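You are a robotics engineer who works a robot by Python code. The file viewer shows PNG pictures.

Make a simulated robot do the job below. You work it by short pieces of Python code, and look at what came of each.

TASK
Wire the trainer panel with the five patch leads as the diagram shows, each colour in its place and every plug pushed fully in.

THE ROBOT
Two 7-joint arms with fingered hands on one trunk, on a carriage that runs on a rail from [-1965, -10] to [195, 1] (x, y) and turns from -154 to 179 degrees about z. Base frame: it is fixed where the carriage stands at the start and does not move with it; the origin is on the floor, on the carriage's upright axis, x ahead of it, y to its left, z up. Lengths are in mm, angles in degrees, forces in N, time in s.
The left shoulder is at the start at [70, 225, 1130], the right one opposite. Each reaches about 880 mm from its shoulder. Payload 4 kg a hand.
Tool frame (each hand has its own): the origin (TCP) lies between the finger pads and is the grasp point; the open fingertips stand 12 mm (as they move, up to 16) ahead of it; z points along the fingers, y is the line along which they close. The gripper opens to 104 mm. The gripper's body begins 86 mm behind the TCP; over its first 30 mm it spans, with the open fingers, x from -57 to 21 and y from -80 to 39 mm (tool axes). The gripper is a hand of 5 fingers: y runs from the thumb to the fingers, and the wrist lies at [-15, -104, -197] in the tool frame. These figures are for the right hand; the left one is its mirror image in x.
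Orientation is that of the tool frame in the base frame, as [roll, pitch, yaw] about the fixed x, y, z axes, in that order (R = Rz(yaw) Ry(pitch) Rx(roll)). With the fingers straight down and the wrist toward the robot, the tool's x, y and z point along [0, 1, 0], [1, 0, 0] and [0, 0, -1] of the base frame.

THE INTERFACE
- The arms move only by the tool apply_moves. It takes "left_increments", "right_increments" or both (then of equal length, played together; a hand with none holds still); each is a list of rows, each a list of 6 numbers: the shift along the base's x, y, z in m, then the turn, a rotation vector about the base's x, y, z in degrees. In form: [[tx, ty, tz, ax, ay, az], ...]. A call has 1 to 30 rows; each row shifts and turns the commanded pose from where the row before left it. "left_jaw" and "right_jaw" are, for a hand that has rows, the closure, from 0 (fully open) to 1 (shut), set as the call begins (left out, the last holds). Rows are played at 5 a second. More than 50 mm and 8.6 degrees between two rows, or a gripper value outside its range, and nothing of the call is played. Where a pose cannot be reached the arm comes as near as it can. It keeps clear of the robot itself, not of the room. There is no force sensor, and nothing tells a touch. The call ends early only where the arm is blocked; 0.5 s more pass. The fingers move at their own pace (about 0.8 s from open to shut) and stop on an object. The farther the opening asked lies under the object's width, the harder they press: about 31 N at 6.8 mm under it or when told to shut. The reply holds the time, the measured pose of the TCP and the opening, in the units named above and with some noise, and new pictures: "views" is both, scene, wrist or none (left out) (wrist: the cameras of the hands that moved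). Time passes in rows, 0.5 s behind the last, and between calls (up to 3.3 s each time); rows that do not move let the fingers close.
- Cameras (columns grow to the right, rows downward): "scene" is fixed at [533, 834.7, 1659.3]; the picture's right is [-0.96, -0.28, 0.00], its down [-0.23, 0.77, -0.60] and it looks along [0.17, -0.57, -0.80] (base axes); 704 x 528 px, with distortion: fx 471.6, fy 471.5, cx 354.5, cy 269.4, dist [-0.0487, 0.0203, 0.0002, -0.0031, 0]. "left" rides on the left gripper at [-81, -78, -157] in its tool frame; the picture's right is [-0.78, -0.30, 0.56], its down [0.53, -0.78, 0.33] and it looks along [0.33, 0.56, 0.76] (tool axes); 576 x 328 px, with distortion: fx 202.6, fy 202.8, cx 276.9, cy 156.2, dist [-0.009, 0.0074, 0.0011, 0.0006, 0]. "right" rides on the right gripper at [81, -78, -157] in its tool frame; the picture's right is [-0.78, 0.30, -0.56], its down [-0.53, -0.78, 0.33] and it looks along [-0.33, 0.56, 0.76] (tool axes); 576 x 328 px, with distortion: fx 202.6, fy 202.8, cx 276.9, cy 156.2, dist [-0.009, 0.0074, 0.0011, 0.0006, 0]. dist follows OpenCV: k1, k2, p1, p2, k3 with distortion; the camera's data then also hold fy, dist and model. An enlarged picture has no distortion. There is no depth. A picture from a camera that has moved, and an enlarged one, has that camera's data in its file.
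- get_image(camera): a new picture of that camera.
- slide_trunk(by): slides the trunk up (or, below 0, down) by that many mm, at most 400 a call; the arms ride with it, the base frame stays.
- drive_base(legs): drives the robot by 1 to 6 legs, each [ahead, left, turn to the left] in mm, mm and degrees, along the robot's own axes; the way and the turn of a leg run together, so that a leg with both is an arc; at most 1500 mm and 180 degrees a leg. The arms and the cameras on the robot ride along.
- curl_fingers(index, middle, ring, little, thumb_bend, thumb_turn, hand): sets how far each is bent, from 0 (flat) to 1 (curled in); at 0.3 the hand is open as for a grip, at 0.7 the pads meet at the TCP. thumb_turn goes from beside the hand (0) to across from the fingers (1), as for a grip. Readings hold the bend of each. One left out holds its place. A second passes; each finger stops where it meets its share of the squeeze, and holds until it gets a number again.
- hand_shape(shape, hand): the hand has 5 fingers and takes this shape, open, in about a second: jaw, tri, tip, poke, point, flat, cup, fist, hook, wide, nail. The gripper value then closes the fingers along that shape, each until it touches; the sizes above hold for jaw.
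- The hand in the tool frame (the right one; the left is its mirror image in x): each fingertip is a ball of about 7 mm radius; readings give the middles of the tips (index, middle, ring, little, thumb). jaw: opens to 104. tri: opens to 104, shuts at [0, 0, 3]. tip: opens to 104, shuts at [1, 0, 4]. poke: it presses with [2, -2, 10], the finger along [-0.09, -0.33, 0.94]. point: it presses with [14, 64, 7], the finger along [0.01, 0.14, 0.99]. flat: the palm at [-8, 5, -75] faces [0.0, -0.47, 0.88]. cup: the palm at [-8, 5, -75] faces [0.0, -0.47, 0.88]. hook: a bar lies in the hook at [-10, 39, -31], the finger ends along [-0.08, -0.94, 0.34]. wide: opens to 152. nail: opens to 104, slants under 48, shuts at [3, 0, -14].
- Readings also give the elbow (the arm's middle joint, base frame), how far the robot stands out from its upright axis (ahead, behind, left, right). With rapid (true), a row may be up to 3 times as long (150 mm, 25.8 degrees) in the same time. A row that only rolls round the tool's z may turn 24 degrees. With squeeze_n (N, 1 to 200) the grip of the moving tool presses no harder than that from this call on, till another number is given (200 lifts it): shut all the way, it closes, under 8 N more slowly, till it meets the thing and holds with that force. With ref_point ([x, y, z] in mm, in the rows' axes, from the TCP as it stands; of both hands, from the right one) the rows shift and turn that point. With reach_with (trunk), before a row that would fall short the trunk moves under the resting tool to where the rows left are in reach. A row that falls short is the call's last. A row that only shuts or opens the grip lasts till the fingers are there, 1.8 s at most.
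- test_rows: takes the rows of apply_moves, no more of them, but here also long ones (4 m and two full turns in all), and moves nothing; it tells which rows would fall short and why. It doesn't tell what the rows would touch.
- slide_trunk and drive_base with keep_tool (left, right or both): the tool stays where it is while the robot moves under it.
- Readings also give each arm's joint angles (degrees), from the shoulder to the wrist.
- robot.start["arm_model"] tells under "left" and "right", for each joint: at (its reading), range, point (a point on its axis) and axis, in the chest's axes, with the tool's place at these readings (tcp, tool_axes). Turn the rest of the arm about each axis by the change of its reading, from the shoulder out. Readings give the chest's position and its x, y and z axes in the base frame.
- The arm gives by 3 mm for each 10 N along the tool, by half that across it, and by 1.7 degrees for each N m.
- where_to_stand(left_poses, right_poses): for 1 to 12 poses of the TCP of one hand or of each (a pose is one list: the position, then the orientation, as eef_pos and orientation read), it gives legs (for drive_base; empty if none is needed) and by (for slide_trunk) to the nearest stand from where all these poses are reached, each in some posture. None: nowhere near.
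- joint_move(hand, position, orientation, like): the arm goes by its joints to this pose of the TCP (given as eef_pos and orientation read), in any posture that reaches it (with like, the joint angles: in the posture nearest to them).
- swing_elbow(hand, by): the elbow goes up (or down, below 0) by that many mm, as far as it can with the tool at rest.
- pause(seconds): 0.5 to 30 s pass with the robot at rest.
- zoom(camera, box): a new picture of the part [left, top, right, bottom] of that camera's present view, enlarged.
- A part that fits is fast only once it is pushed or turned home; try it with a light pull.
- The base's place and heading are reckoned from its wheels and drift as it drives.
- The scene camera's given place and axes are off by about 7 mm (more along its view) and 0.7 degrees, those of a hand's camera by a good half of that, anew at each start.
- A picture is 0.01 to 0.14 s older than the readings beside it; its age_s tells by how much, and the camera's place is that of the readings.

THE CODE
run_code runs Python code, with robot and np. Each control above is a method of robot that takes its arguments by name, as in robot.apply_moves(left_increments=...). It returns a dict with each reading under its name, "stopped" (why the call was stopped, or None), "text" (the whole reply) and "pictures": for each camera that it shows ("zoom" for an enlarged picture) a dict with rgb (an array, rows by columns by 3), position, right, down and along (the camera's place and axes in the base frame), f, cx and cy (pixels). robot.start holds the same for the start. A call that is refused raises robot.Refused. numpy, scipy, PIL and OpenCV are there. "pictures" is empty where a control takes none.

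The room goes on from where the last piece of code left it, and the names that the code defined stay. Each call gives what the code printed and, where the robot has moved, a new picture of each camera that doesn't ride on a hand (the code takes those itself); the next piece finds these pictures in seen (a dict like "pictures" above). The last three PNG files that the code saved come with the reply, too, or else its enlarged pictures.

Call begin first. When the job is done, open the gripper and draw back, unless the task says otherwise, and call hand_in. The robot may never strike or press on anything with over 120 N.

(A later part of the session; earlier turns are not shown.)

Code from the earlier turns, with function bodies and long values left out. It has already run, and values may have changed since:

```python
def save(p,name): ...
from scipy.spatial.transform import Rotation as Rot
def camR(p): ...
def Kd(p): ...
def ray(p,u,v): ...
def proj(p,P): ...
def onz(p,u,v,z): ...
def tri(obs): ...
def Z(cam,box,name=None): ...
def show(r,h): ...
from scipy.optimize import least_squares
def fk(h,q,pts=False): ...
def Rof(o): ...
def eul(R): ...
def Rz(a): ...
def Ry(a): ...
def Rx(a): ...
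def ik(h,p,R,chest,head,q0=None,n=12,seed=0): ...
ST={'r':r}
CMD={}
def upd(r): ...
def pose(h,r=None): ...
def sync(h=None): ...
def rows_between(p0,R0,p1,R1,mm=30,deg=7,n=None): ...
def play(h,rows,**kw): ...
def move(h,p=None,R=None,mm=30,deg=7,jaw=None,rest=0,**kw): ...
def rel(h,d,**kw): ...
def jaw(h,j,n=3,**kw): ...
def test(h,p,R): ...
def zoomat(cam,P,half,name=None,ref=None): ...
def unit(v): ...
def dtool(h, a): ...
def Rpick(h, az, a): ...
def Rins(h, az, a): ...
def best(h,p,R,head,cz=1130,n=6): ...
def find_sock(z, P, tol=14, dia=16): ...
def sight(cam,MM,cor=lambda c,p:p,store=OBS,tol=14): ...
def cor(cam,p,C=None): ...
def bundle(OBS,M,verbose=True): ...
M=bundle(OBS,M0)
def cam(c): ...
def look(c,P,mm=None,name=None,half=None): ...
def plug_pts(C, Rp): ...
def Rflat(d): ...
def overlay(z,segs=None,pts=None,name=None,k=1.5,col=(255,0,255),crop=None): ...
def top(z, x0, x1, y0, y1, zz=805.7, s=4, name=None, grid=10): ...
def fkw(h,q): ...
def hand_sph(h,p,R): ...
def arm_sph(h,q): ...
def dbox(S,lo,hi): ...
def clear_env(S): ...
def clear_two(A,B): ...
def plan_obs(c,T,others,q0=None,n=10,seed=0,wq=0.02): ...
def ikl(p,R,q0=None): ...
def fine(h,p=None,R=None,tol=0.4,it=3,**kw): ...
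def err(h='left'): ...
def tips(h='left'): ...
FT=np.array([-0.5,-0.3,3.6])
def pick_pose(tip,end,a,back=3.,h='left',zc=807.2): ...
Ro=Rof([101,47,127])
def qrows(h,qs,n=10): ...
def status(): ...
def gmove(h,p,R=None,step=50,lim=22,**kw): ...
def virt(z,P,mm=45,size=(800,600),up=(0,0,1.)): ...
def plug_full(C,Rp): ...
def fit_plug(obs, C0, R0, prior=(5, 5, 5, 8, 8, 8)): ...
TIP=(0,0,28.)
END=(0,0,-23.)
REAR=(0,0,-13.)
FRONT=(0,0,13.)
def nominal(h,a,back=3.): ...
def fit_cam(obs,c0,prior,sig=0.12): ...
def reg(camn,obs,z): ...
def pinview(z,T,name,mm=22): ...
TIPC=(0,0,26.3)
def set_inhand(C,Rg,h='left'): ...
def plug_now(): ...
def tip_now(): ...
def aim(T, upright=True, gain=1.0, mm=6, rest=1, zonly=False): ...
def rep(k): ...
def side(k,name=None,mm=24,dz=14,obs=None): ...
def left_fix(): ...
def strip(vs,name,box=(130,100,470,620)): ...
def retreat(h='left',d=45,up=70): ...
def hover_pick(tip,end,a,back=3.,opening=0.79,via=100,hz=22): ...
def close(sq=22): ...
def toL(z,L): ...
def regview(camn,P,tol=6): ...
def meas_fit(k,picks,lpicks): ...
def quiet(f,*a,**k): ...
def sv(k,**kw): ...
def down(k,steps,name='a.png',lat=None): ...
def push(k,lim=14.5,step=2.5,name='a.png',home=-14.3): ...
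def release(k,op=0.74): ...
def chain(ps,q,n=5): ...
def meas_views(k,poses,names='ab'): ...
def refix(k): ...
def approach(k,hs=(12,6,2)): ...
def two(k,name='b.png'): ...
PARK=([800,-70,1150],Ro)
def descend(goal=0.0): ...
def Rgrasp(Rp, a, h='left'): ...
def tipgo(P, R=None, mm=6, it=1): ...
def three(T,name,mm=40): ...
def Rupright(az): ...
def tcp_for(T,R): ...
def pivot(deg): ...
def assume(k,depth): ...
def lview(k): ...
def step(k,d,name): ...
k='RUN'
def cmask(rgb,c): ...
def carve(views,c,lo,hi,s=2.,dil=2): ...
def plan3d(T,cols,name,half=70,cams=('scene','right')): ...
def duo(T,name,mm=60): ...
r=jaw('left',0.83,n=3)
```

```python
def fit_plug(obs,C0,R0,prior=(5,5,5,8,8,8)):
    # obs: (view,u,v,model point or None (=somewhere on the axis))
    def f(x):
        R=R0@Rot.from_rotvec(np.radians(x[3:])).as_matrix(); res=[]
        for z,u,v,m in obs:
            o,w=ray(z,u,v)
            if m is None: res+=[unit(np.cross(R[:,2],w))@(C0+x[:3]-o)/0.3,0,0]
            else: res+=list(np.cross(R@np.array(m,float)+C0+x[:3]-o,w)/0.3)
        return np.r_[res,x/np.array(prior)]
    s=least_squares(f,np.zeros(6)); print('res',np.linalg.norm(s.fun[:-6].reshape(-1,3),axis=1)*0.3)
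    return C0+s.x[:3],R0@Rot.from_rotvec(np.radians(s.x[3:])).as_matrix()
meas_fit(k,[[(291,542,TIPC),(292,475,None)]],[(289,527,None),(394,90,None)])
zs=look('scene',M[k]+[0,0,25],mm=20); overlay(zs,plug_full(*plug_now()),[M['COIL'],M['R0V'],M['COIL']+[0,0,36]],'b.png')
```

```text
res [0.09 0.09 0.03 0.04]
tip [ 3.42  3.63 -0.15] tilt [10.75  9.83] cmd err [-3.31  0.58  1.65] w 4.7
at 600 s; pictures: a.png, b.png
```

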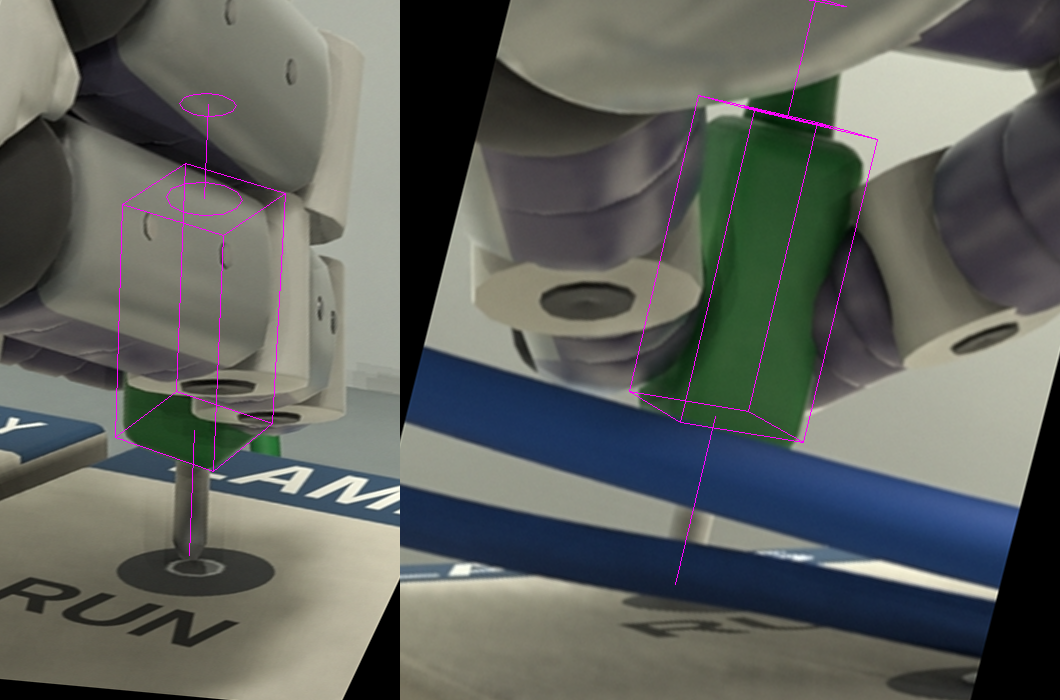

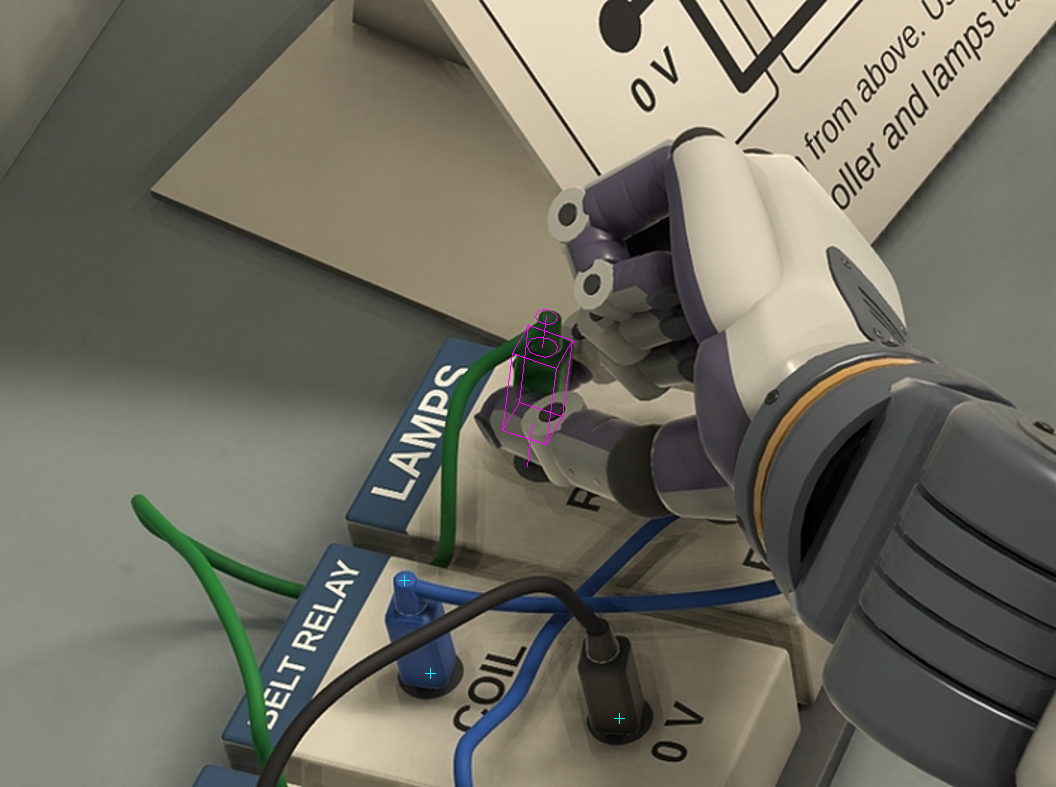

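```python
quiet(rel,'left',[0,0,8],mm=3,rest=1); rep(k)
quiet(aim,M[k]+[0,0,10]); rep(k); print(status())
meas_views(k,[(None,None)]); print(ST['r']['left_width'],np.array(ST['r']['left_fingertips'])[[0,4]].ravel(),err(),cam('left')['position'])
zs=look('scene',M[k]+[0,0,25],mm=20); overlay(zs,plug_full(*plug_now()),[M['COIL']+[0,0,36]],'b.png')
```

```text
tip [3.42 2.23 7.25] tilt [10.75  9.83] cmd err [-3.31 -0.82  1.05] w 4.6
tip [-0.57  0.85 11.92] tilt [0.26 0.27] cmd err [-3.93 -0.03  2.96] w 4.9
{'L': np.float64(69.0), 'R': np.float64(68.0), 'LR': np.float64(100.0)}
right 4 reg [ 0.31  0.59  0.02 -0.08  0.02 -0.05] 0.02
left 0 reg [0. 0. 0. 0. 0. 0.] 0.0
4.9 [-0.1  8.4  4.4  0.6 -9.2  1.5] (array([-3.93, -0.03,  2.96]), array([-0.07, -0.08, -0.22])) [754.01 276.62 896.68]
at 604 s; pictures: scene, a.png, c.png, b.png
```

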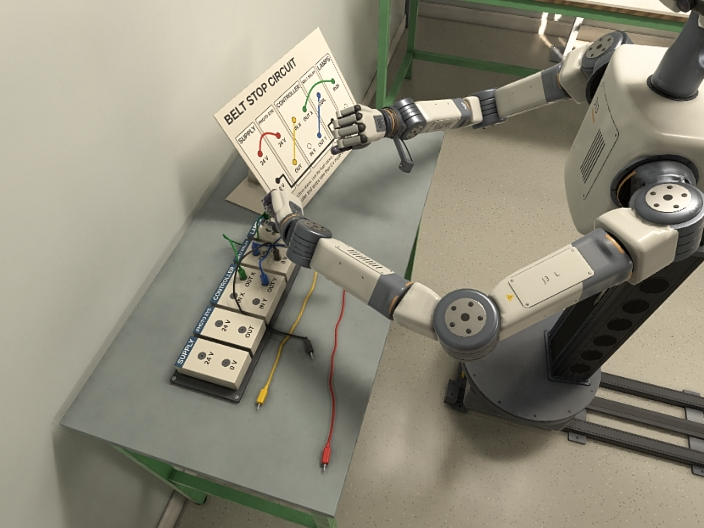

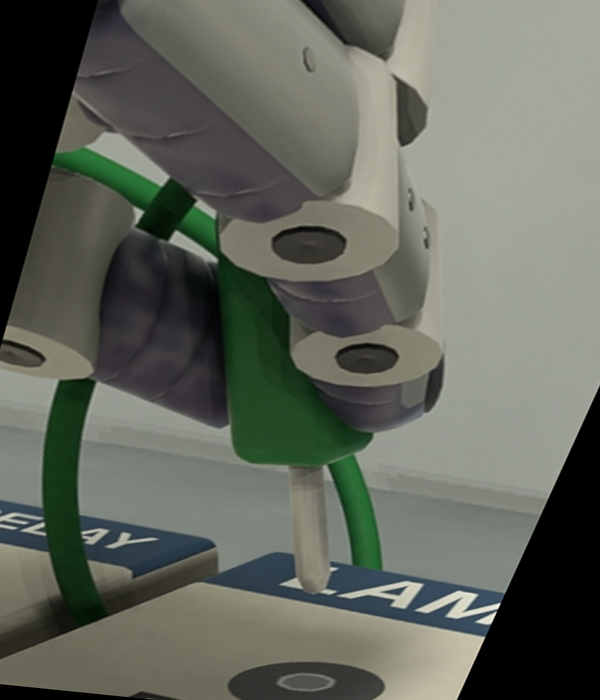

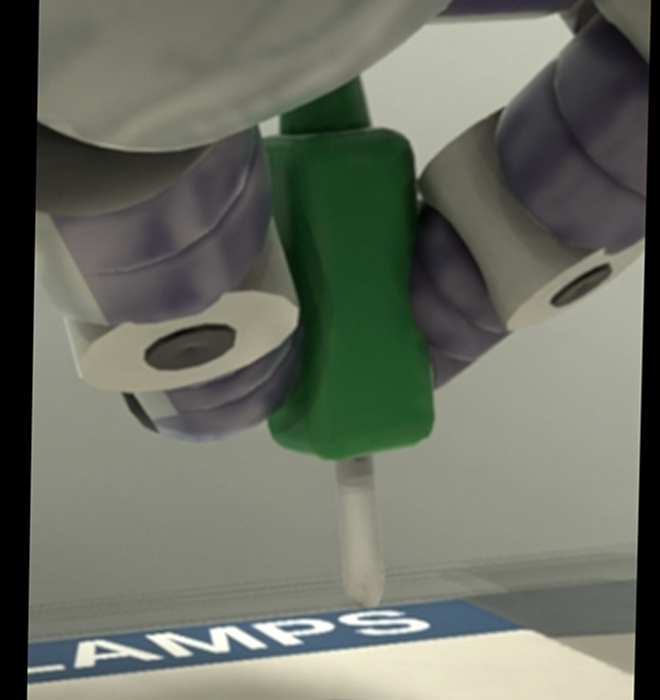

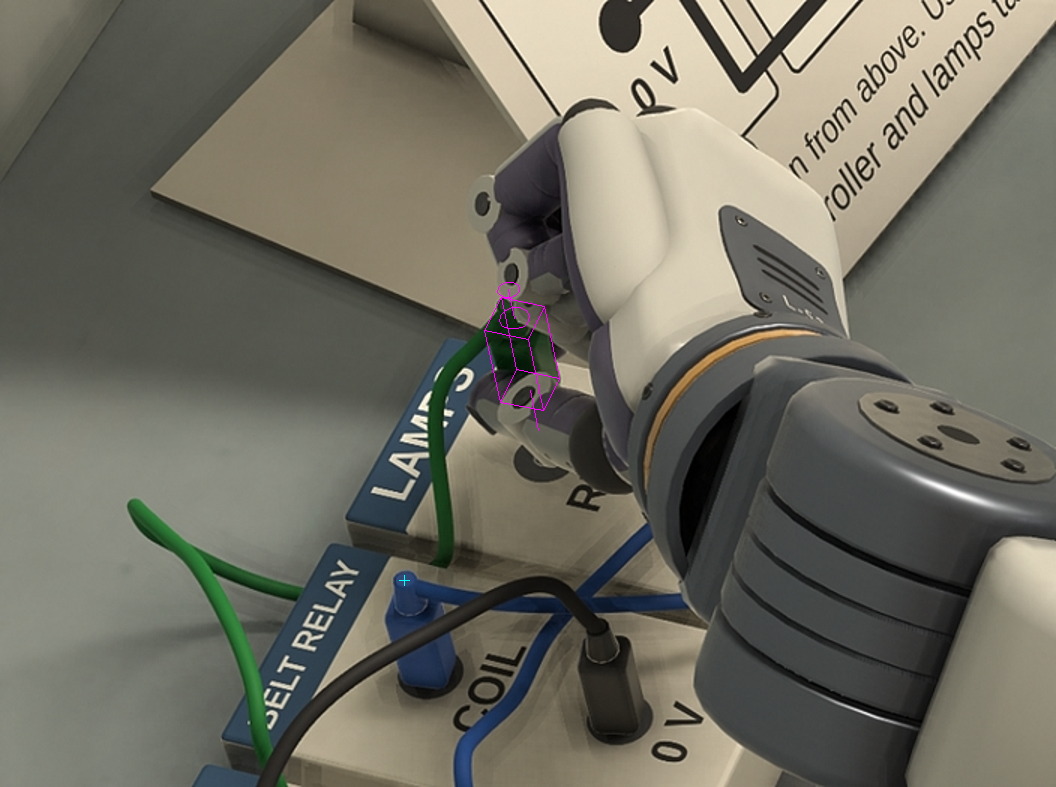

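```python
meas_fit(k,[[(313,577,TIPC),(308,475,None)]],[(364,587,TIPC),(355,470,None),(325,120,None)])
import shutil; shutil.copy('a.png','c.png')
approach(k,hs=(9,5,3)); print(np.array(ST['r']['left_fingertips'])[[0,4]].ravel())
```

```text
res [0.29 0.   0.29 0.06 0.02]
tip [-2.13 -1.91 10.11] tilt [-1.84 -4.37] cmd err [-3.93 -0.03  2.96] w 4.9
0 tip [-0.54 -0.09  9.68] tilt [-0.01  0.11] cmd err [-3.6   1.82  3.4 ] w 5.3
0 tip [-0.12  0.37  4.4 ] tilt [0.03 0.11] cmd err [-3.14  0.33  1.78] w 5.3
0 tip [0.26 0.62 4.01] tilt [0.   0.04] cmd err [-3.16  1.8   2.28] w 4.9
[-2.4  8.7  4.  -0.2 -9.1  1.8]
at 606 s; pictures: scene, a.png, c.png, b.png
```

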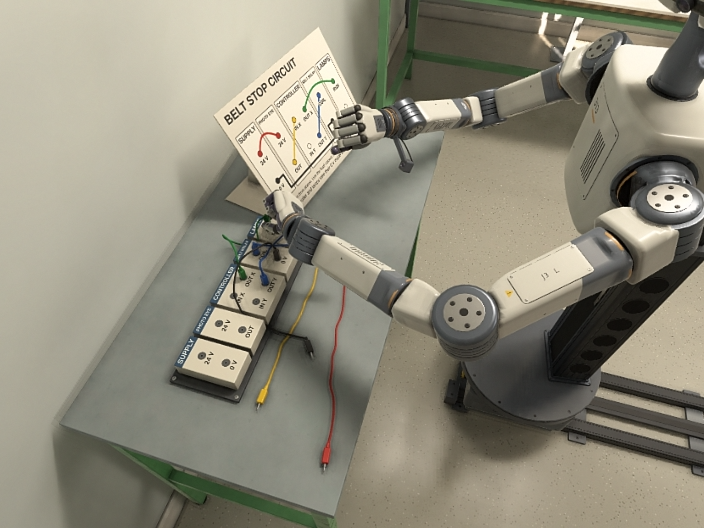

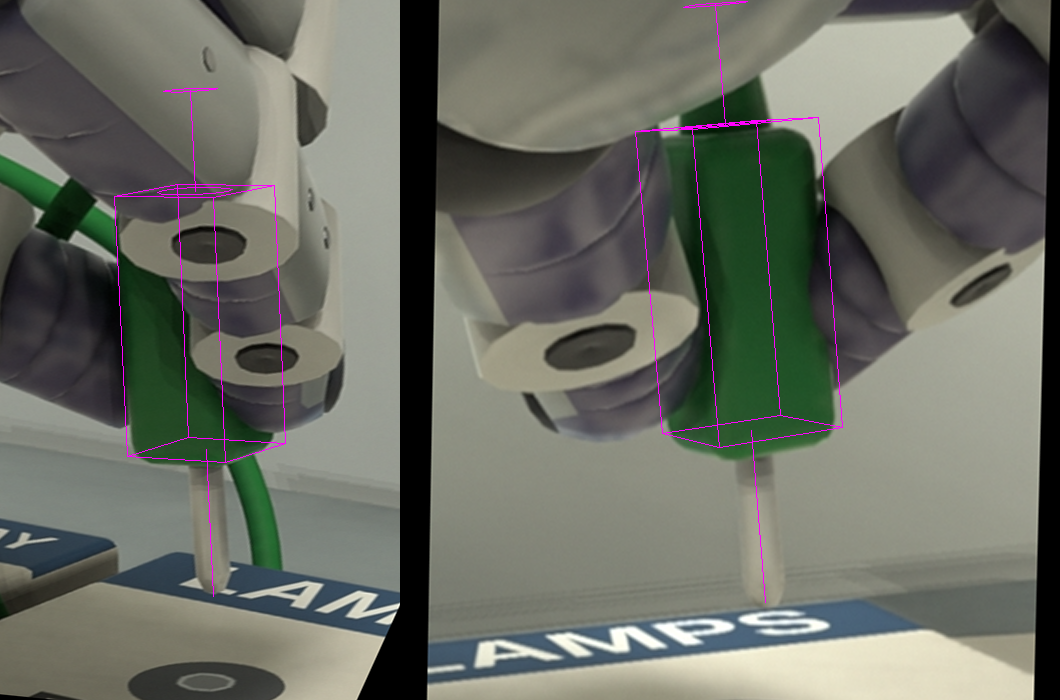

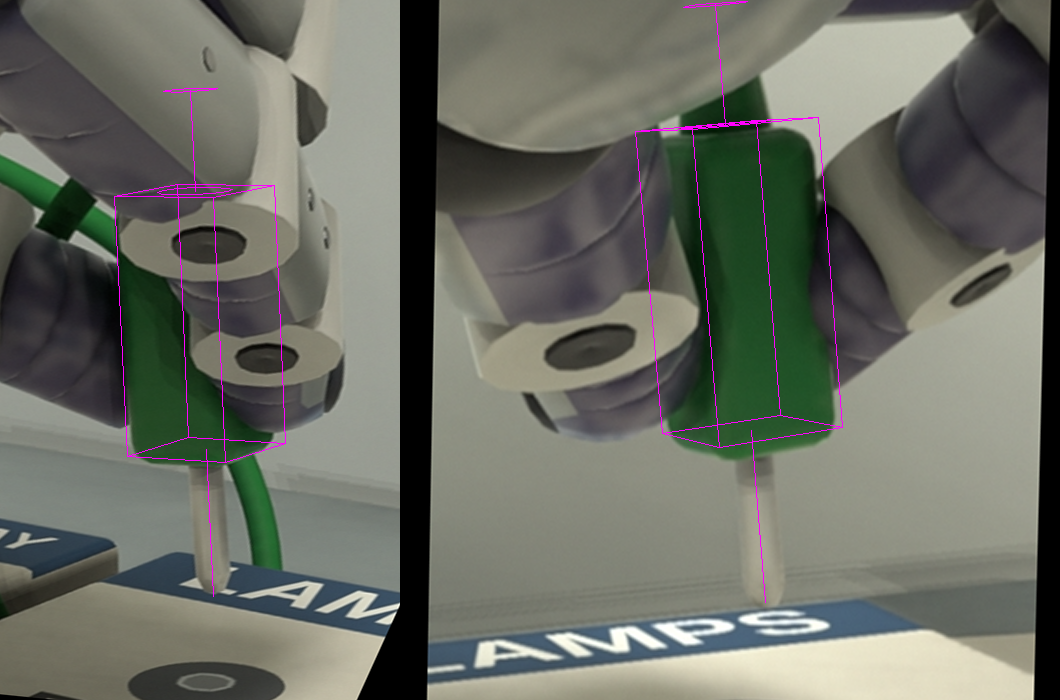

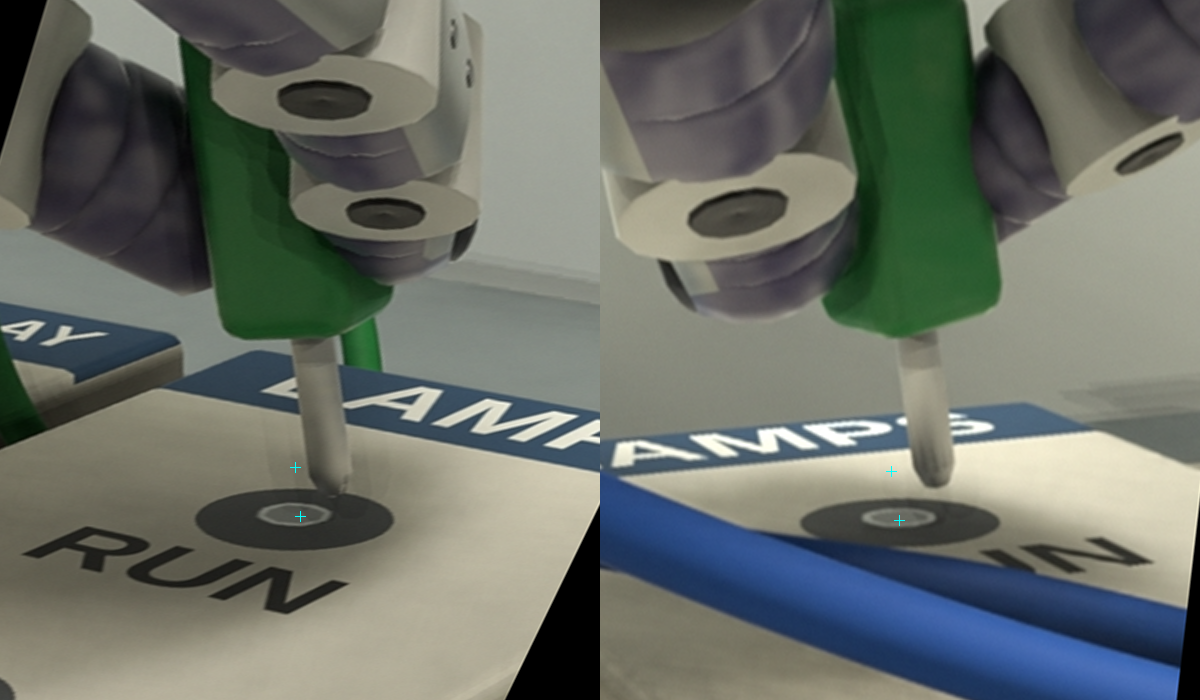

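```python
quiet(rel,'left',[0,0,3],mm=3,rest=1)
for i in range(4):
    upd(robot.pause(seconds=0.7)); print(ST['r']['left_width'],np.array(ST['r']['left_fingertips'])[[0,4]].ravel())
meas_views(k,[(None,None)])
```

```text
5.3 [  0.4   7.8   4.7  -2.6 -10.    2.9]
5.3 [  0.4   7.8   4.7  -2.6 -10.    2.9]
5.3 [ 0.4  7.8  4.7 -1.9 -9.6  2.1]
5.3 [ 0.4  7.8  4.7 -1.9 -9.6  2.1]
right 4 reg [ 0.16  0.71  0.15 -0.07  0.02 -0.04] 0.04
left 0 reg [0. 0. 0. 0. 0. 0.] 0.0
at 609 s; pictures: scene, a.png, c.png
```

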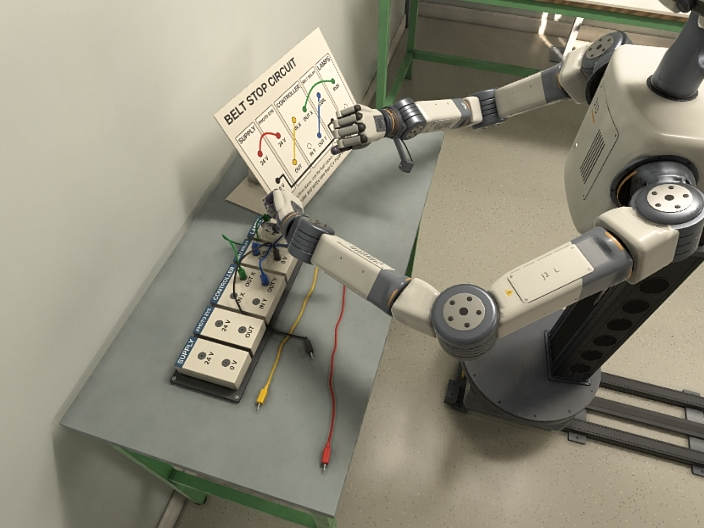

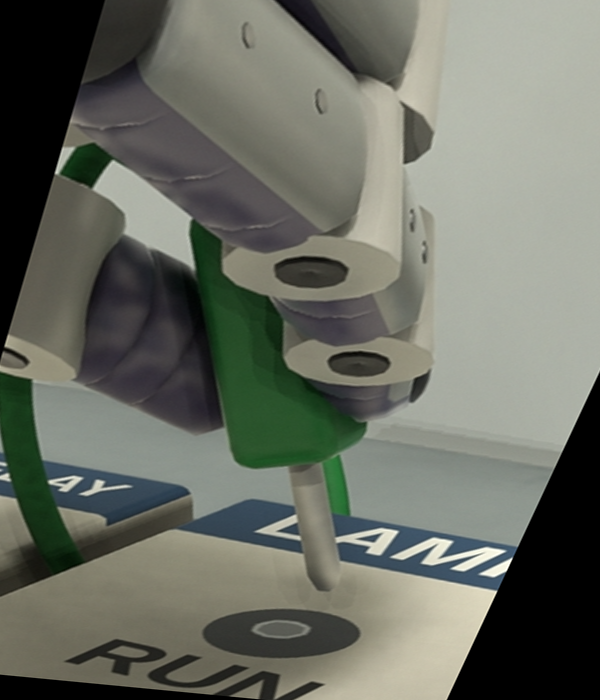

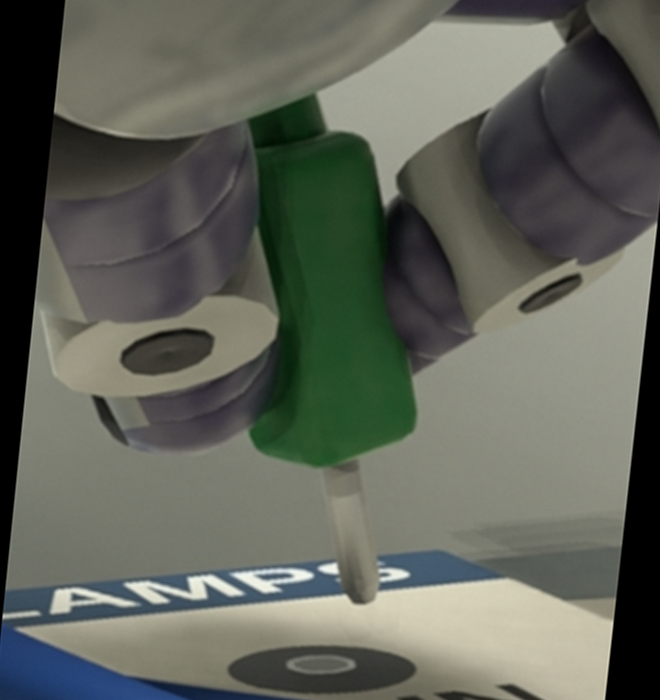

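```python
meas_fit(k,[[(324,574,TIPC),(305,475,None)]],[(360,585,TIPC),(342,472,None),(285,125,None)])
quiet(aim,M[k]+[0,0,6]); rep(k); print(np.array(ST['r']['left_fingertips'])[[0,4]].ravel(),cam('left')['position'],status())
upd(robot.pause(seconds=1)); print(np.array(ST['r']['left_fingertips'])[[0,4]].ravel())
meas_views(k,[(None,None)])
```

```text
res [0.35 0.06 0.34 0.03 0.02]
tip [ 1.16 -4.19  4.38] tilt [  1.59 -10.42] cmd err [-2.36  0.1   1.58] w 5.3
tip [-0.47  0.19  5.74] tilt [-0.14 -0.15] cmd err [-2.77  0.34  1.31] w 5.3
[ 0.4  7.8  4.7 -1.9 -9.6  2.1] [756.03 270.33 913.74] {'L': np.float64(80.0), 'R': np.float64(68.0), 'LR': np.float64(84.0)}
[  0.4   7.8   4.7  -0.9 -10.3   1.8]
right 4 reg [ 0.3   0.7   0.07 -0.08  0.01 -0.05] 0.02
left 0 reg [0. 0. 0. 0. 0. 0.] 0.0
at 612 s; pictures: scene, a.png, c.png
```

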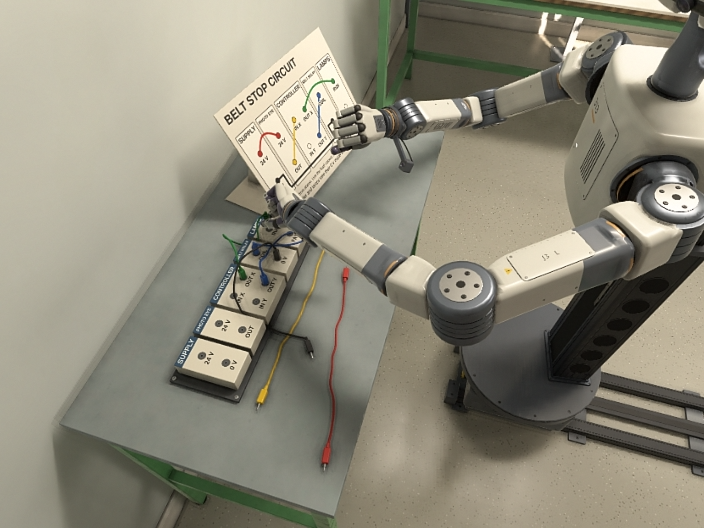

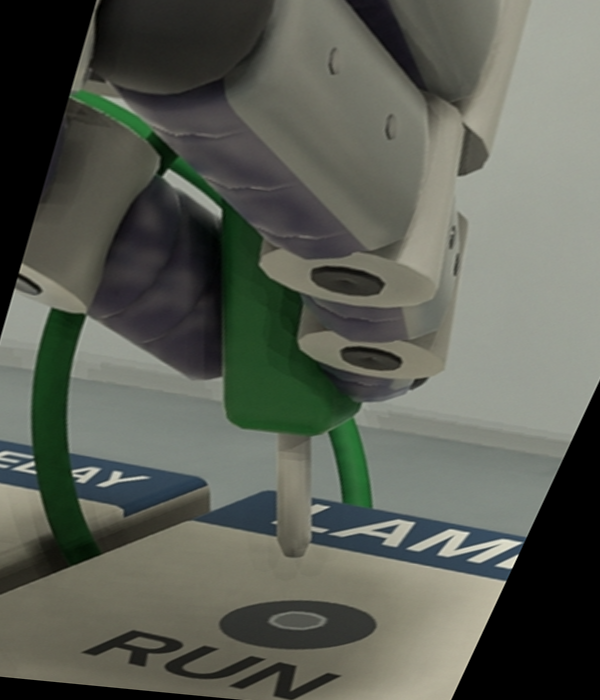

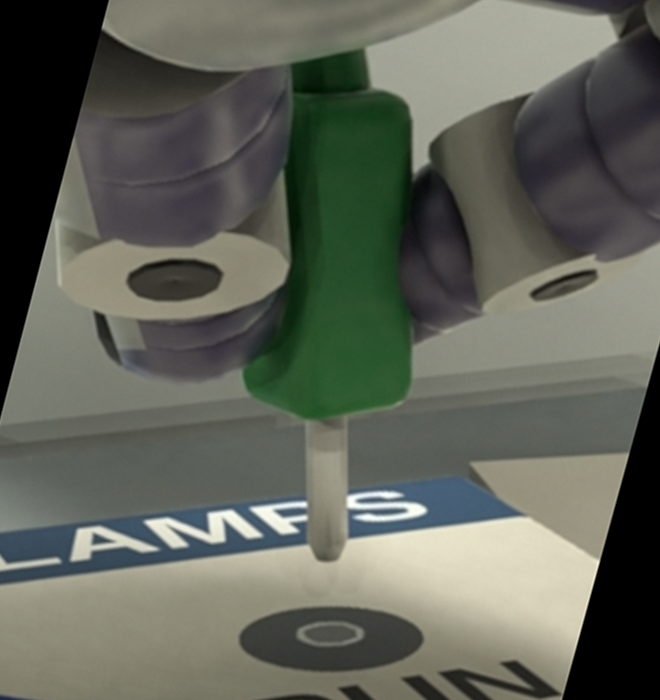

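```python
quiet(meas_fit,k,[[(294,541,TIPC),(293,445,None)]],[(327,543,TIPC),(326,430,None),(329,80,None)]); rep(k)
step(k,[0,0,-4],'a.png'); step(k,[0,0,-4],'b.png')
```

```text
tip [-0.8   0.43  7.  ] tilt [0.69 0.06] cmd err [-2.77  0.04  1.21] w 5.3
tip [-0.8   0.13  3.5 ] tilt [0.69 0.06] cmd err [-2.77 -0.26  1.71] w 5.3
[ 0.4  7.8  4.7 -0.5 -9.1  2.7]
tip [-0.4   0.03 -2.3 ] tilt [0.69 0.06] cmd err [-2.37 -0.36 -0.09] w 5.3
[ 0.4  7.8  4.7 -0.5 -9.1  2.7]
at 614 s; pictures: scene, a.png, b.png
```

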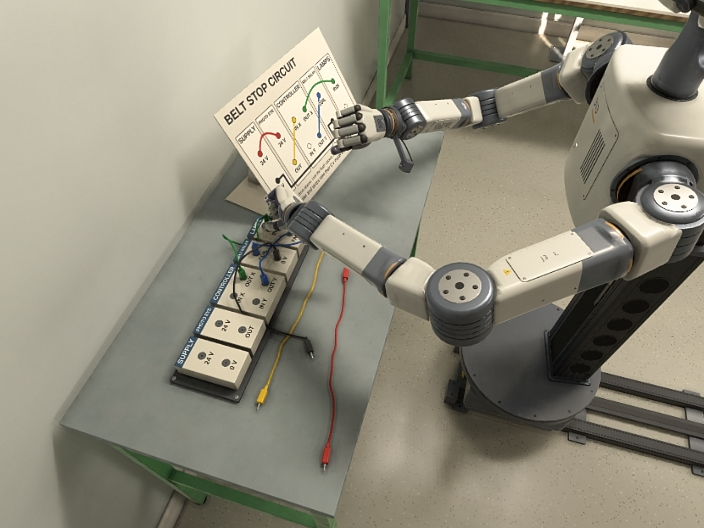

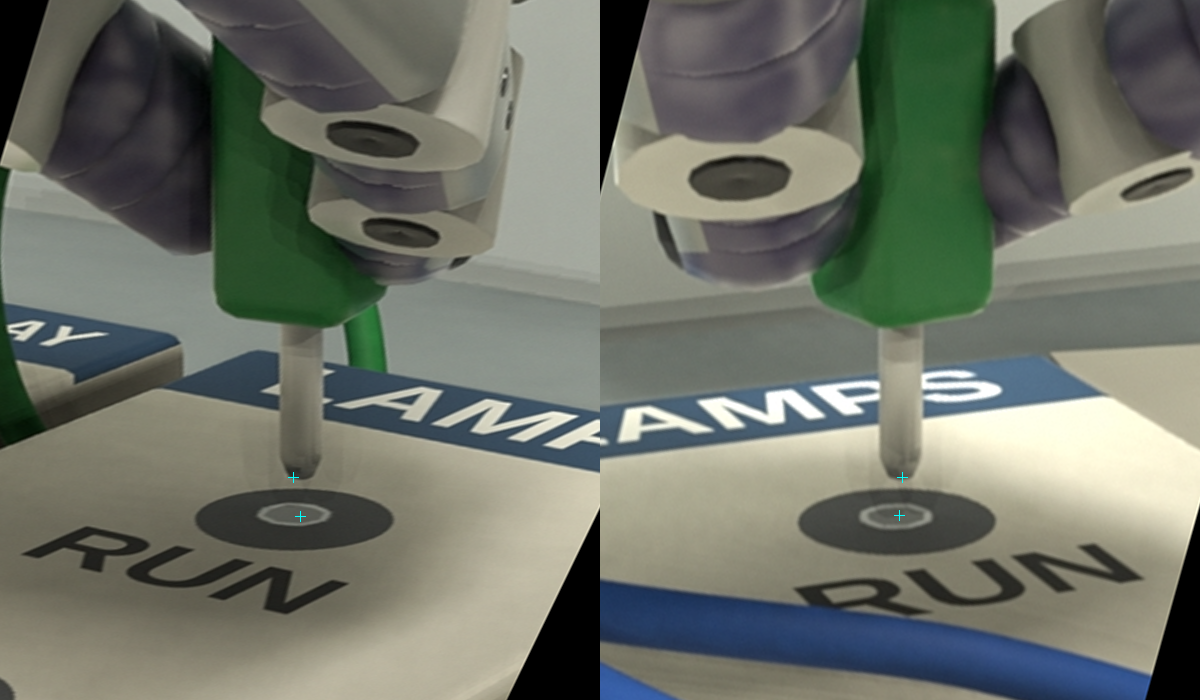

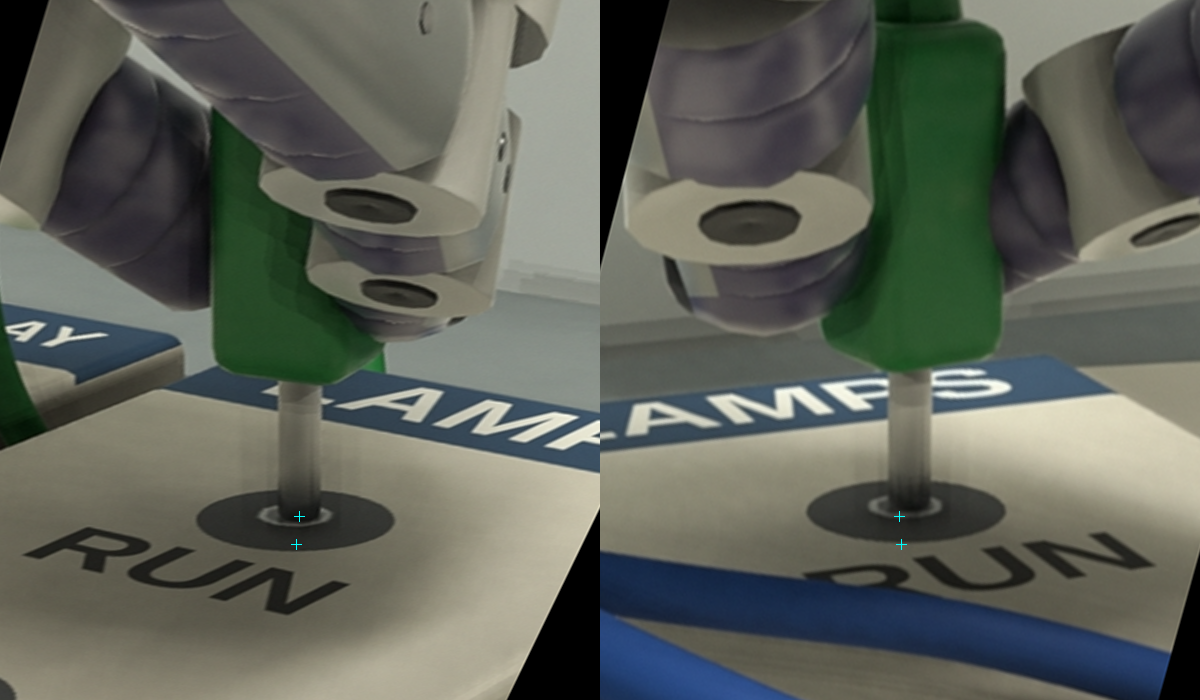

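```python
print(tips()[:,2]-(tip_now()[2]+15), np.array(ST['r']['left_fingertips']))
jaw('left',1.0,n=1,squeeze_n=23); push(k,lim=15,home=-15.0)
```

```text
[8.86 9.71] [[  0.4   7.8   4.7]
 [  9.2  -2.6 -58.5]
 [ 25.2  -4.7 -65.2]
 [ 37.2  -5.9 -69.9]
 [ -0.5  -9.1   2.7]]
tip [-0.4  -0.17 -2.1 ] tilt [0.69 0.06] cmd err [-2.37 -0.56  2.61] w 2.3
tip [-1.1   1.63 -4.6 ] tilt [0.69 0.06] cmd err [-3.07  1.24  2.61] w 2.3
tip [-1.49  1.63 -8.4 ] tilt [0.69 0.06] cmd err [-3.47  1.24  1.31] w 2.0
tip [-1.45  0.21 -9.6 ] tilt [0.79 0.  ] cmd err [-3.47 -0.16  2.61] w 2.0
tip [ -1.65   0.6  -13.3 ] tilt [0.79 0.  ] cmd err [-3.67  0.24  1.41] w 2.0
tip [ -1.29   0.6  -14.6 ] tilt [ 0.69 -0.  ] cmd err [-3.27  0.24  2.61] w 2.0
tip [ -0.19   1.1  -15.9 ] tilt [ 0.69 -0.  ] cmd err [-2.17  0.74  3.81] w 2.0
tip [ -1.15   0.44 -17.7 ] tilt [0.79 0.06] cmd err [-3.17  0.04  4.51] w 1.9
tip [ -1.15   0.64 -17.7 ] tilt [0.99 0.07] cmd err [-3.27  0.24  7.01] w 1.9
bottomed
[ -4.7 -11.4  -4.4  14.8   1.7  -3.7]
at 622 s; pictures: scene, a.png
```

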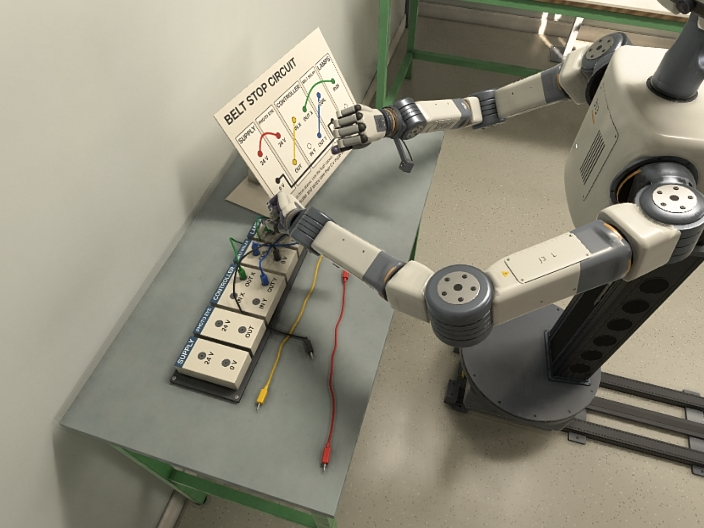

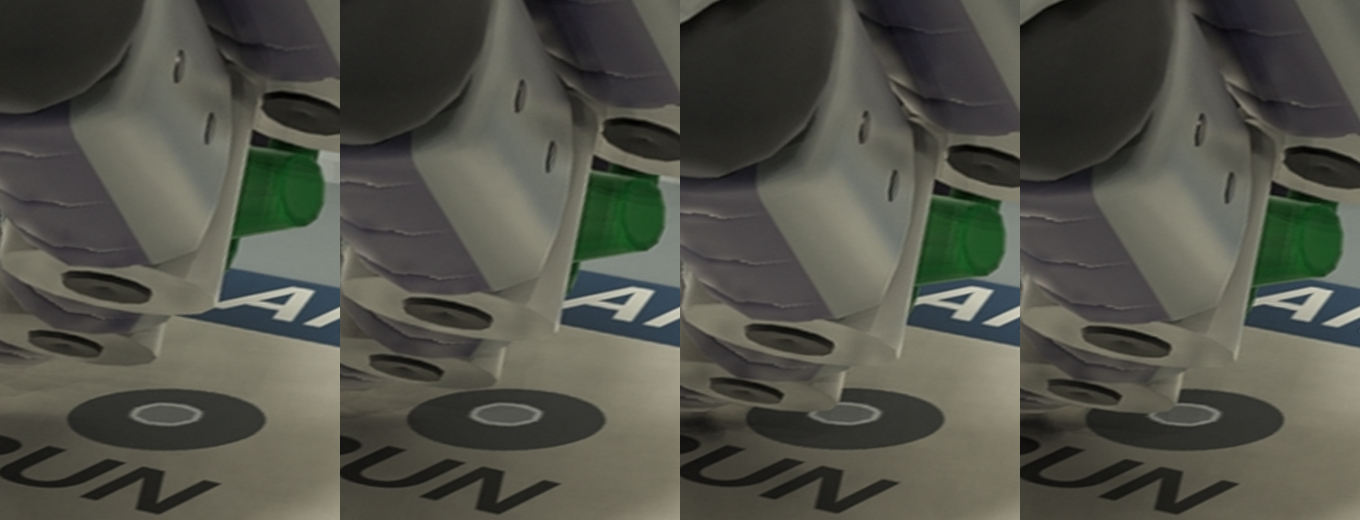

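```python
quiet(rel,'left',[0,0,12],mm=3,rest=1); print(err(),ST['r']['left_width'],np.array(ST['r']['left_fingertips'])[[0,4]].ravel(),tips()-M[k])
vs=duo(M[k]+[0,0,22],'a.png',mm=40)
```

```text
(array([-4.77,  1.04,  3.91]), array([-0.09,  0.1 ,  0.07])) 1.9 [ -4.7 -11.4  -4.4  14.8   1.7  -3.7] [[-8.58 13.52 17.05]
 [ 4.97  1.09 31.69]]
at 623 s; pictures: scene, a.png
```

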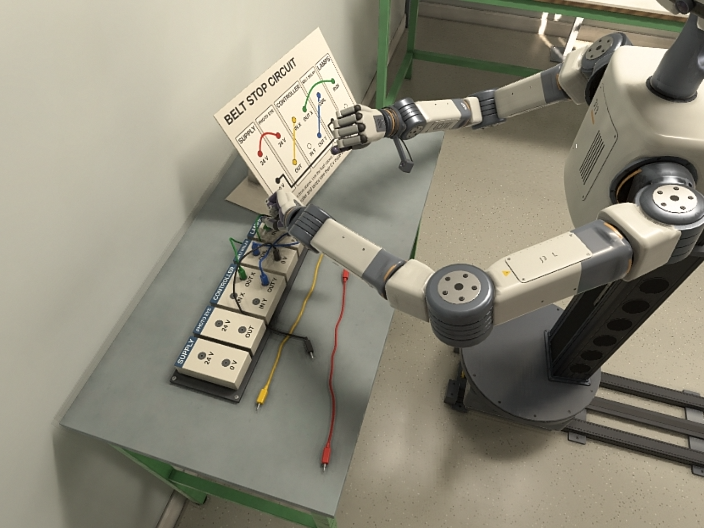

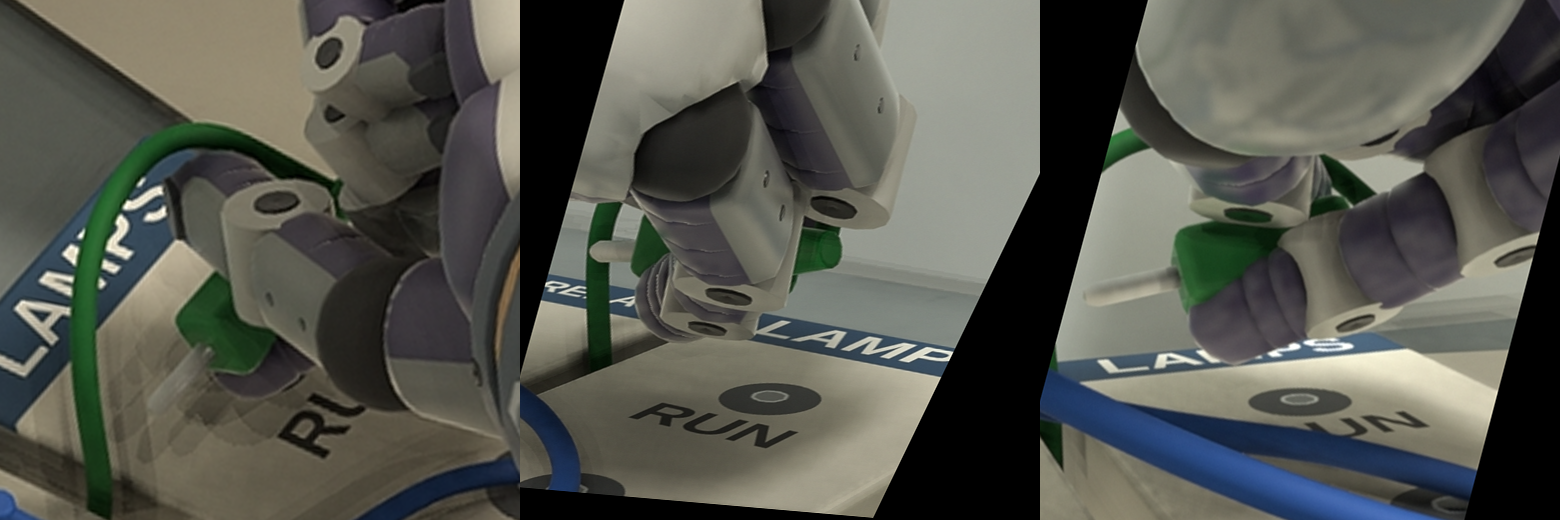

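```python
quiet(rel,'left',[0,0,50],mm=8,rest=1); print(ST['r']['left_width'],np.array(ST['r']['left_fingertips'])[[0,4]].ravel())
quiet(gmove,'right',[800,30,1130],Ro,mm=30); quiet(gmove,'right',*PARK,mm=30); print(status())
z=look('scene',[880,260,840],mm=200,name='a.png')
```

```text
1.9 [ -4.7 -11.4  -4.4  14.8   1.7  -3.7]
{'L': np.float64(102.0), 'R': np.float64(211.0), 'LR': np.float64(276.0)}
at 630 s; pictures: scene, a.png
```

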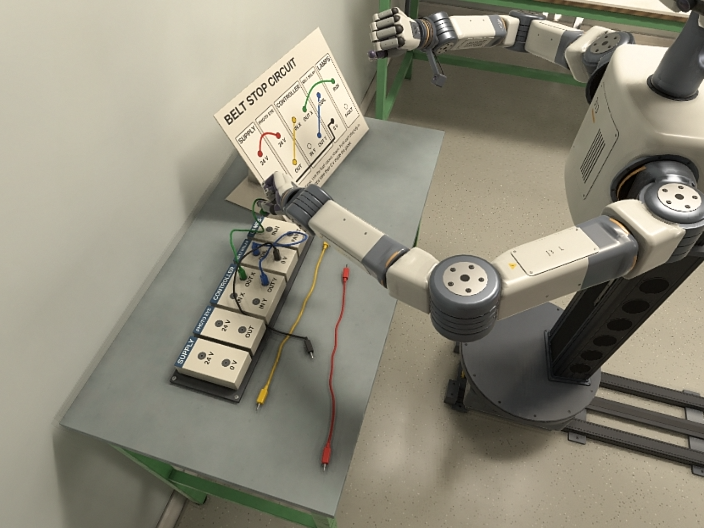

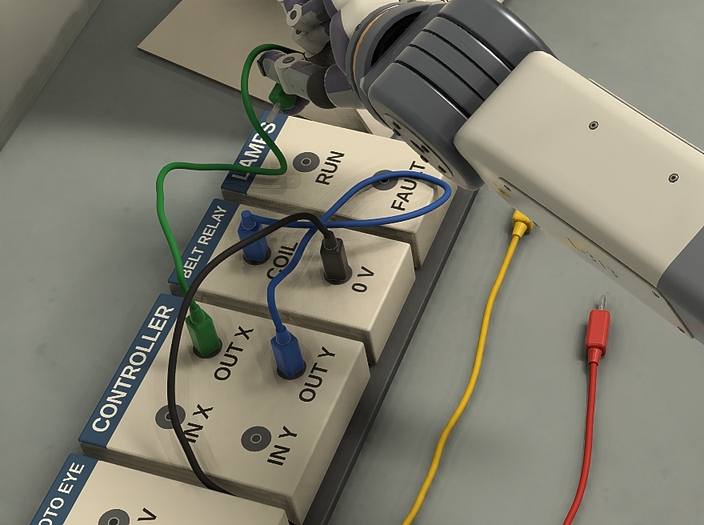

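```python
def Rdown(yaz):
    y=np.array([np.cos(np.radians(yaz)),np.sin(np.radians(yaz)),0]); z=np.array([0,0,-1.]); return np.array([np.cross(y,z),y,z]).T
for yaz in (-60,-75,-90,-105,-120):
    print(yaz,test('left',np.array([765,175,830.]),Rdown(yaz))[:150], ikl(np.array([765,175,812.]),Rdown(yaz)))
print(CMD['left'][0],ST['r']['left_joint angles'])
```

```text
-60 every row is in reach
left fingertips at the last pose, as now bent (base frame): [[752.0, 183.0, 837.0], [768.0, 182.0, 892.0], [781.0, 192.0, 898.0] [ 67.  37. -76.  85.  88. -54. -27.]
-75 every row is in reach
left fingertips at the last pose, as now bent (base frame): [[754.0, 185.0, 837.0], [770.0, 180.0, 892.0], [785.0, 186.0, 898.0] [ 68.  33. -74.  77.  98. -62. -49.]
-90 every row is in reach
left fingertips at the last pose, as now bent (base frame): [[756.0, 187.0, 837.0], [771.0, 178.0, 892.0], [787.0, 180.0, 898.0] [ 69.  29. -74.  68. 105. -71. -67.]
-105 every row is in reach
left fingertips at the last pose, as now bent (base frame): [[759.0, 188.0, 837.0], [771.0, 176.0, 892.0], [787.0, 173.0, 898.0] [ 71.  24. -76.  59. 109. -81. -83.]
-120 every row is in reach
left fingertips at the last pose, as now bent (base frame): [[763.0, 188.0, 837.0], [770.0, 173.0, 892.0], [785.0, 167.0, 898.0] [ 74.  18. -78.  50. 110. -91. -99.]
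[937.87 200.46 906.19] [83.4, 31.8, -93.9, 69.8, 106.9, -22.9, -88.3]
at 630 s; pictures: scene
```

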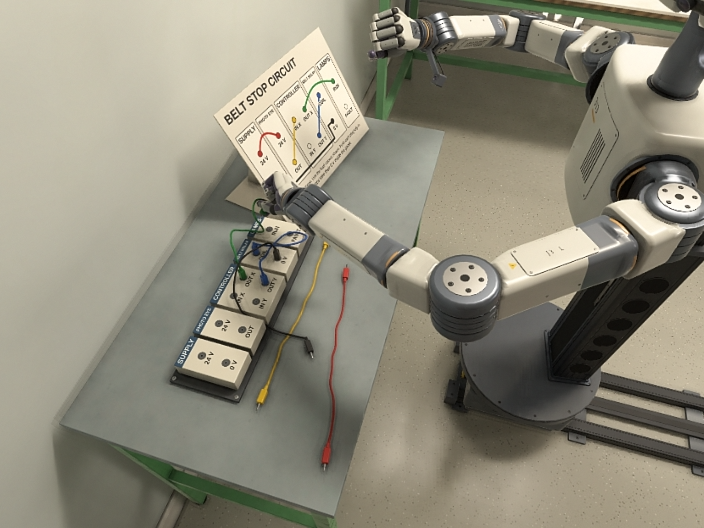

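```python
quiet(gmove,'left',[900,195,935],mm=15)
quiet(gmove,'left',[780,180,910],Rdown(-105),mm=15,deg=4)
quiet(gmove,'left',[762,178,850],Rdown(-105),mm=15,rest=1)
print(status(),ST['r']['left_width'],np.array(ST['r']['left_fingertips'])[[0,4]].ravel(),tips())
look('left',tips().mean(0),mm=50,name='a.png'); look('scene',[850,240,840],mm=160,name='b.png')
```

```text
{'L': np.float64(149.0), 'R': np.float64(208.0), 'LR': np.float64(270.0)} 2.0 [ -5.6 -13.5  -4.7  14.3   3.8  -4.5] [[755.96 193.17 856.15]
 [770.74 171.34 855.89]]
at 638 s; pictures: scene, a.png, b.png
```

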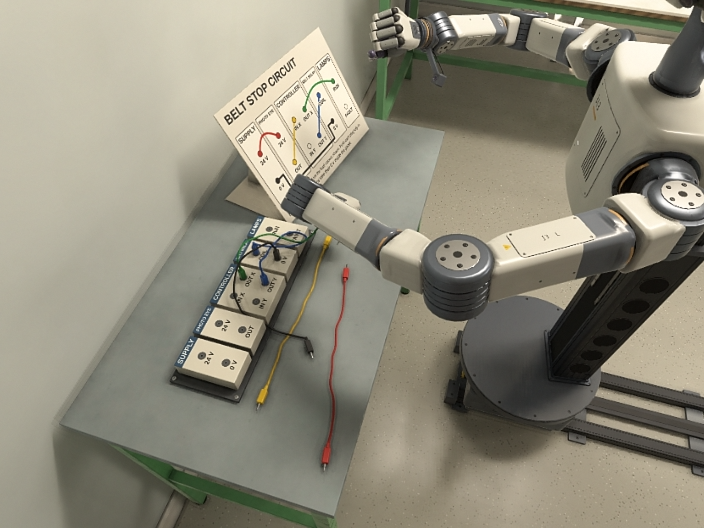

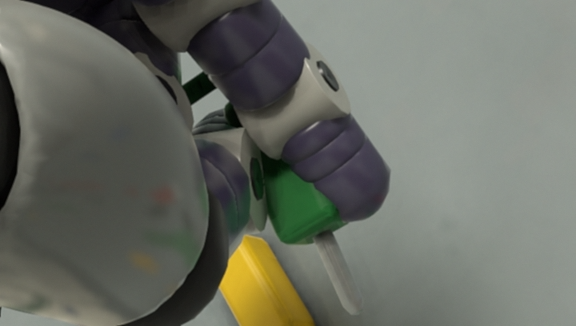

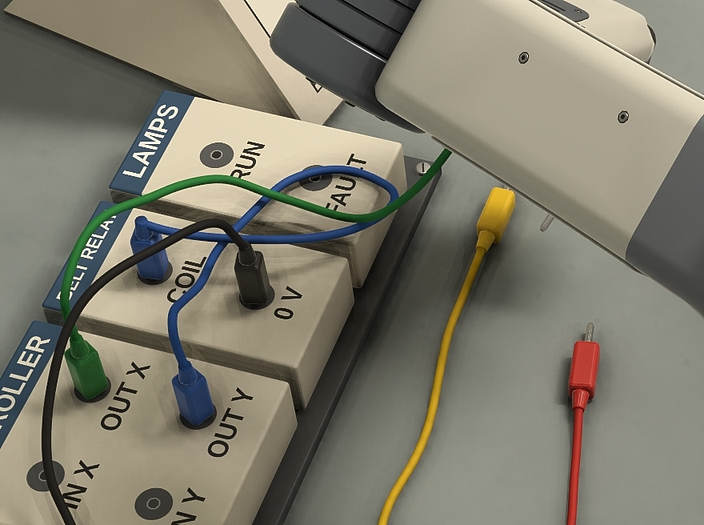

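```python
quiet(rel,'left',[2,0,-30],mm=8,rest=1); print(tips(),err()[0])
quiet(rel,'left',[0,0,-10],mm=4,rest=1); print(tips(),err()[0]); look('left',tips().mean(0),mm=50,name='a.png')
quiet(rel,'left',[0,0,-5],mm=2,rest=1); print(tips(),err()[0]); look('left',tips().mean(0),mm=50,name='c.png'); look('scene',[850,240,840],mm=160,name='b.png')
```

```text
[[759.07 193.38 827.73]
 [773.85 171.54 827.47]] [-3.   0.9  3. ]
[[759.16 193.77 816.36]
 [773.95 171.93 816.06]] [-2.9  1.3  1.6]
[[758.36 193.37 811.96]
 [773.15 171.53 811.66]] [-3.7  0.9  2.2]
at 641 s; pictures: scene, a.png, c.png, b.png
```

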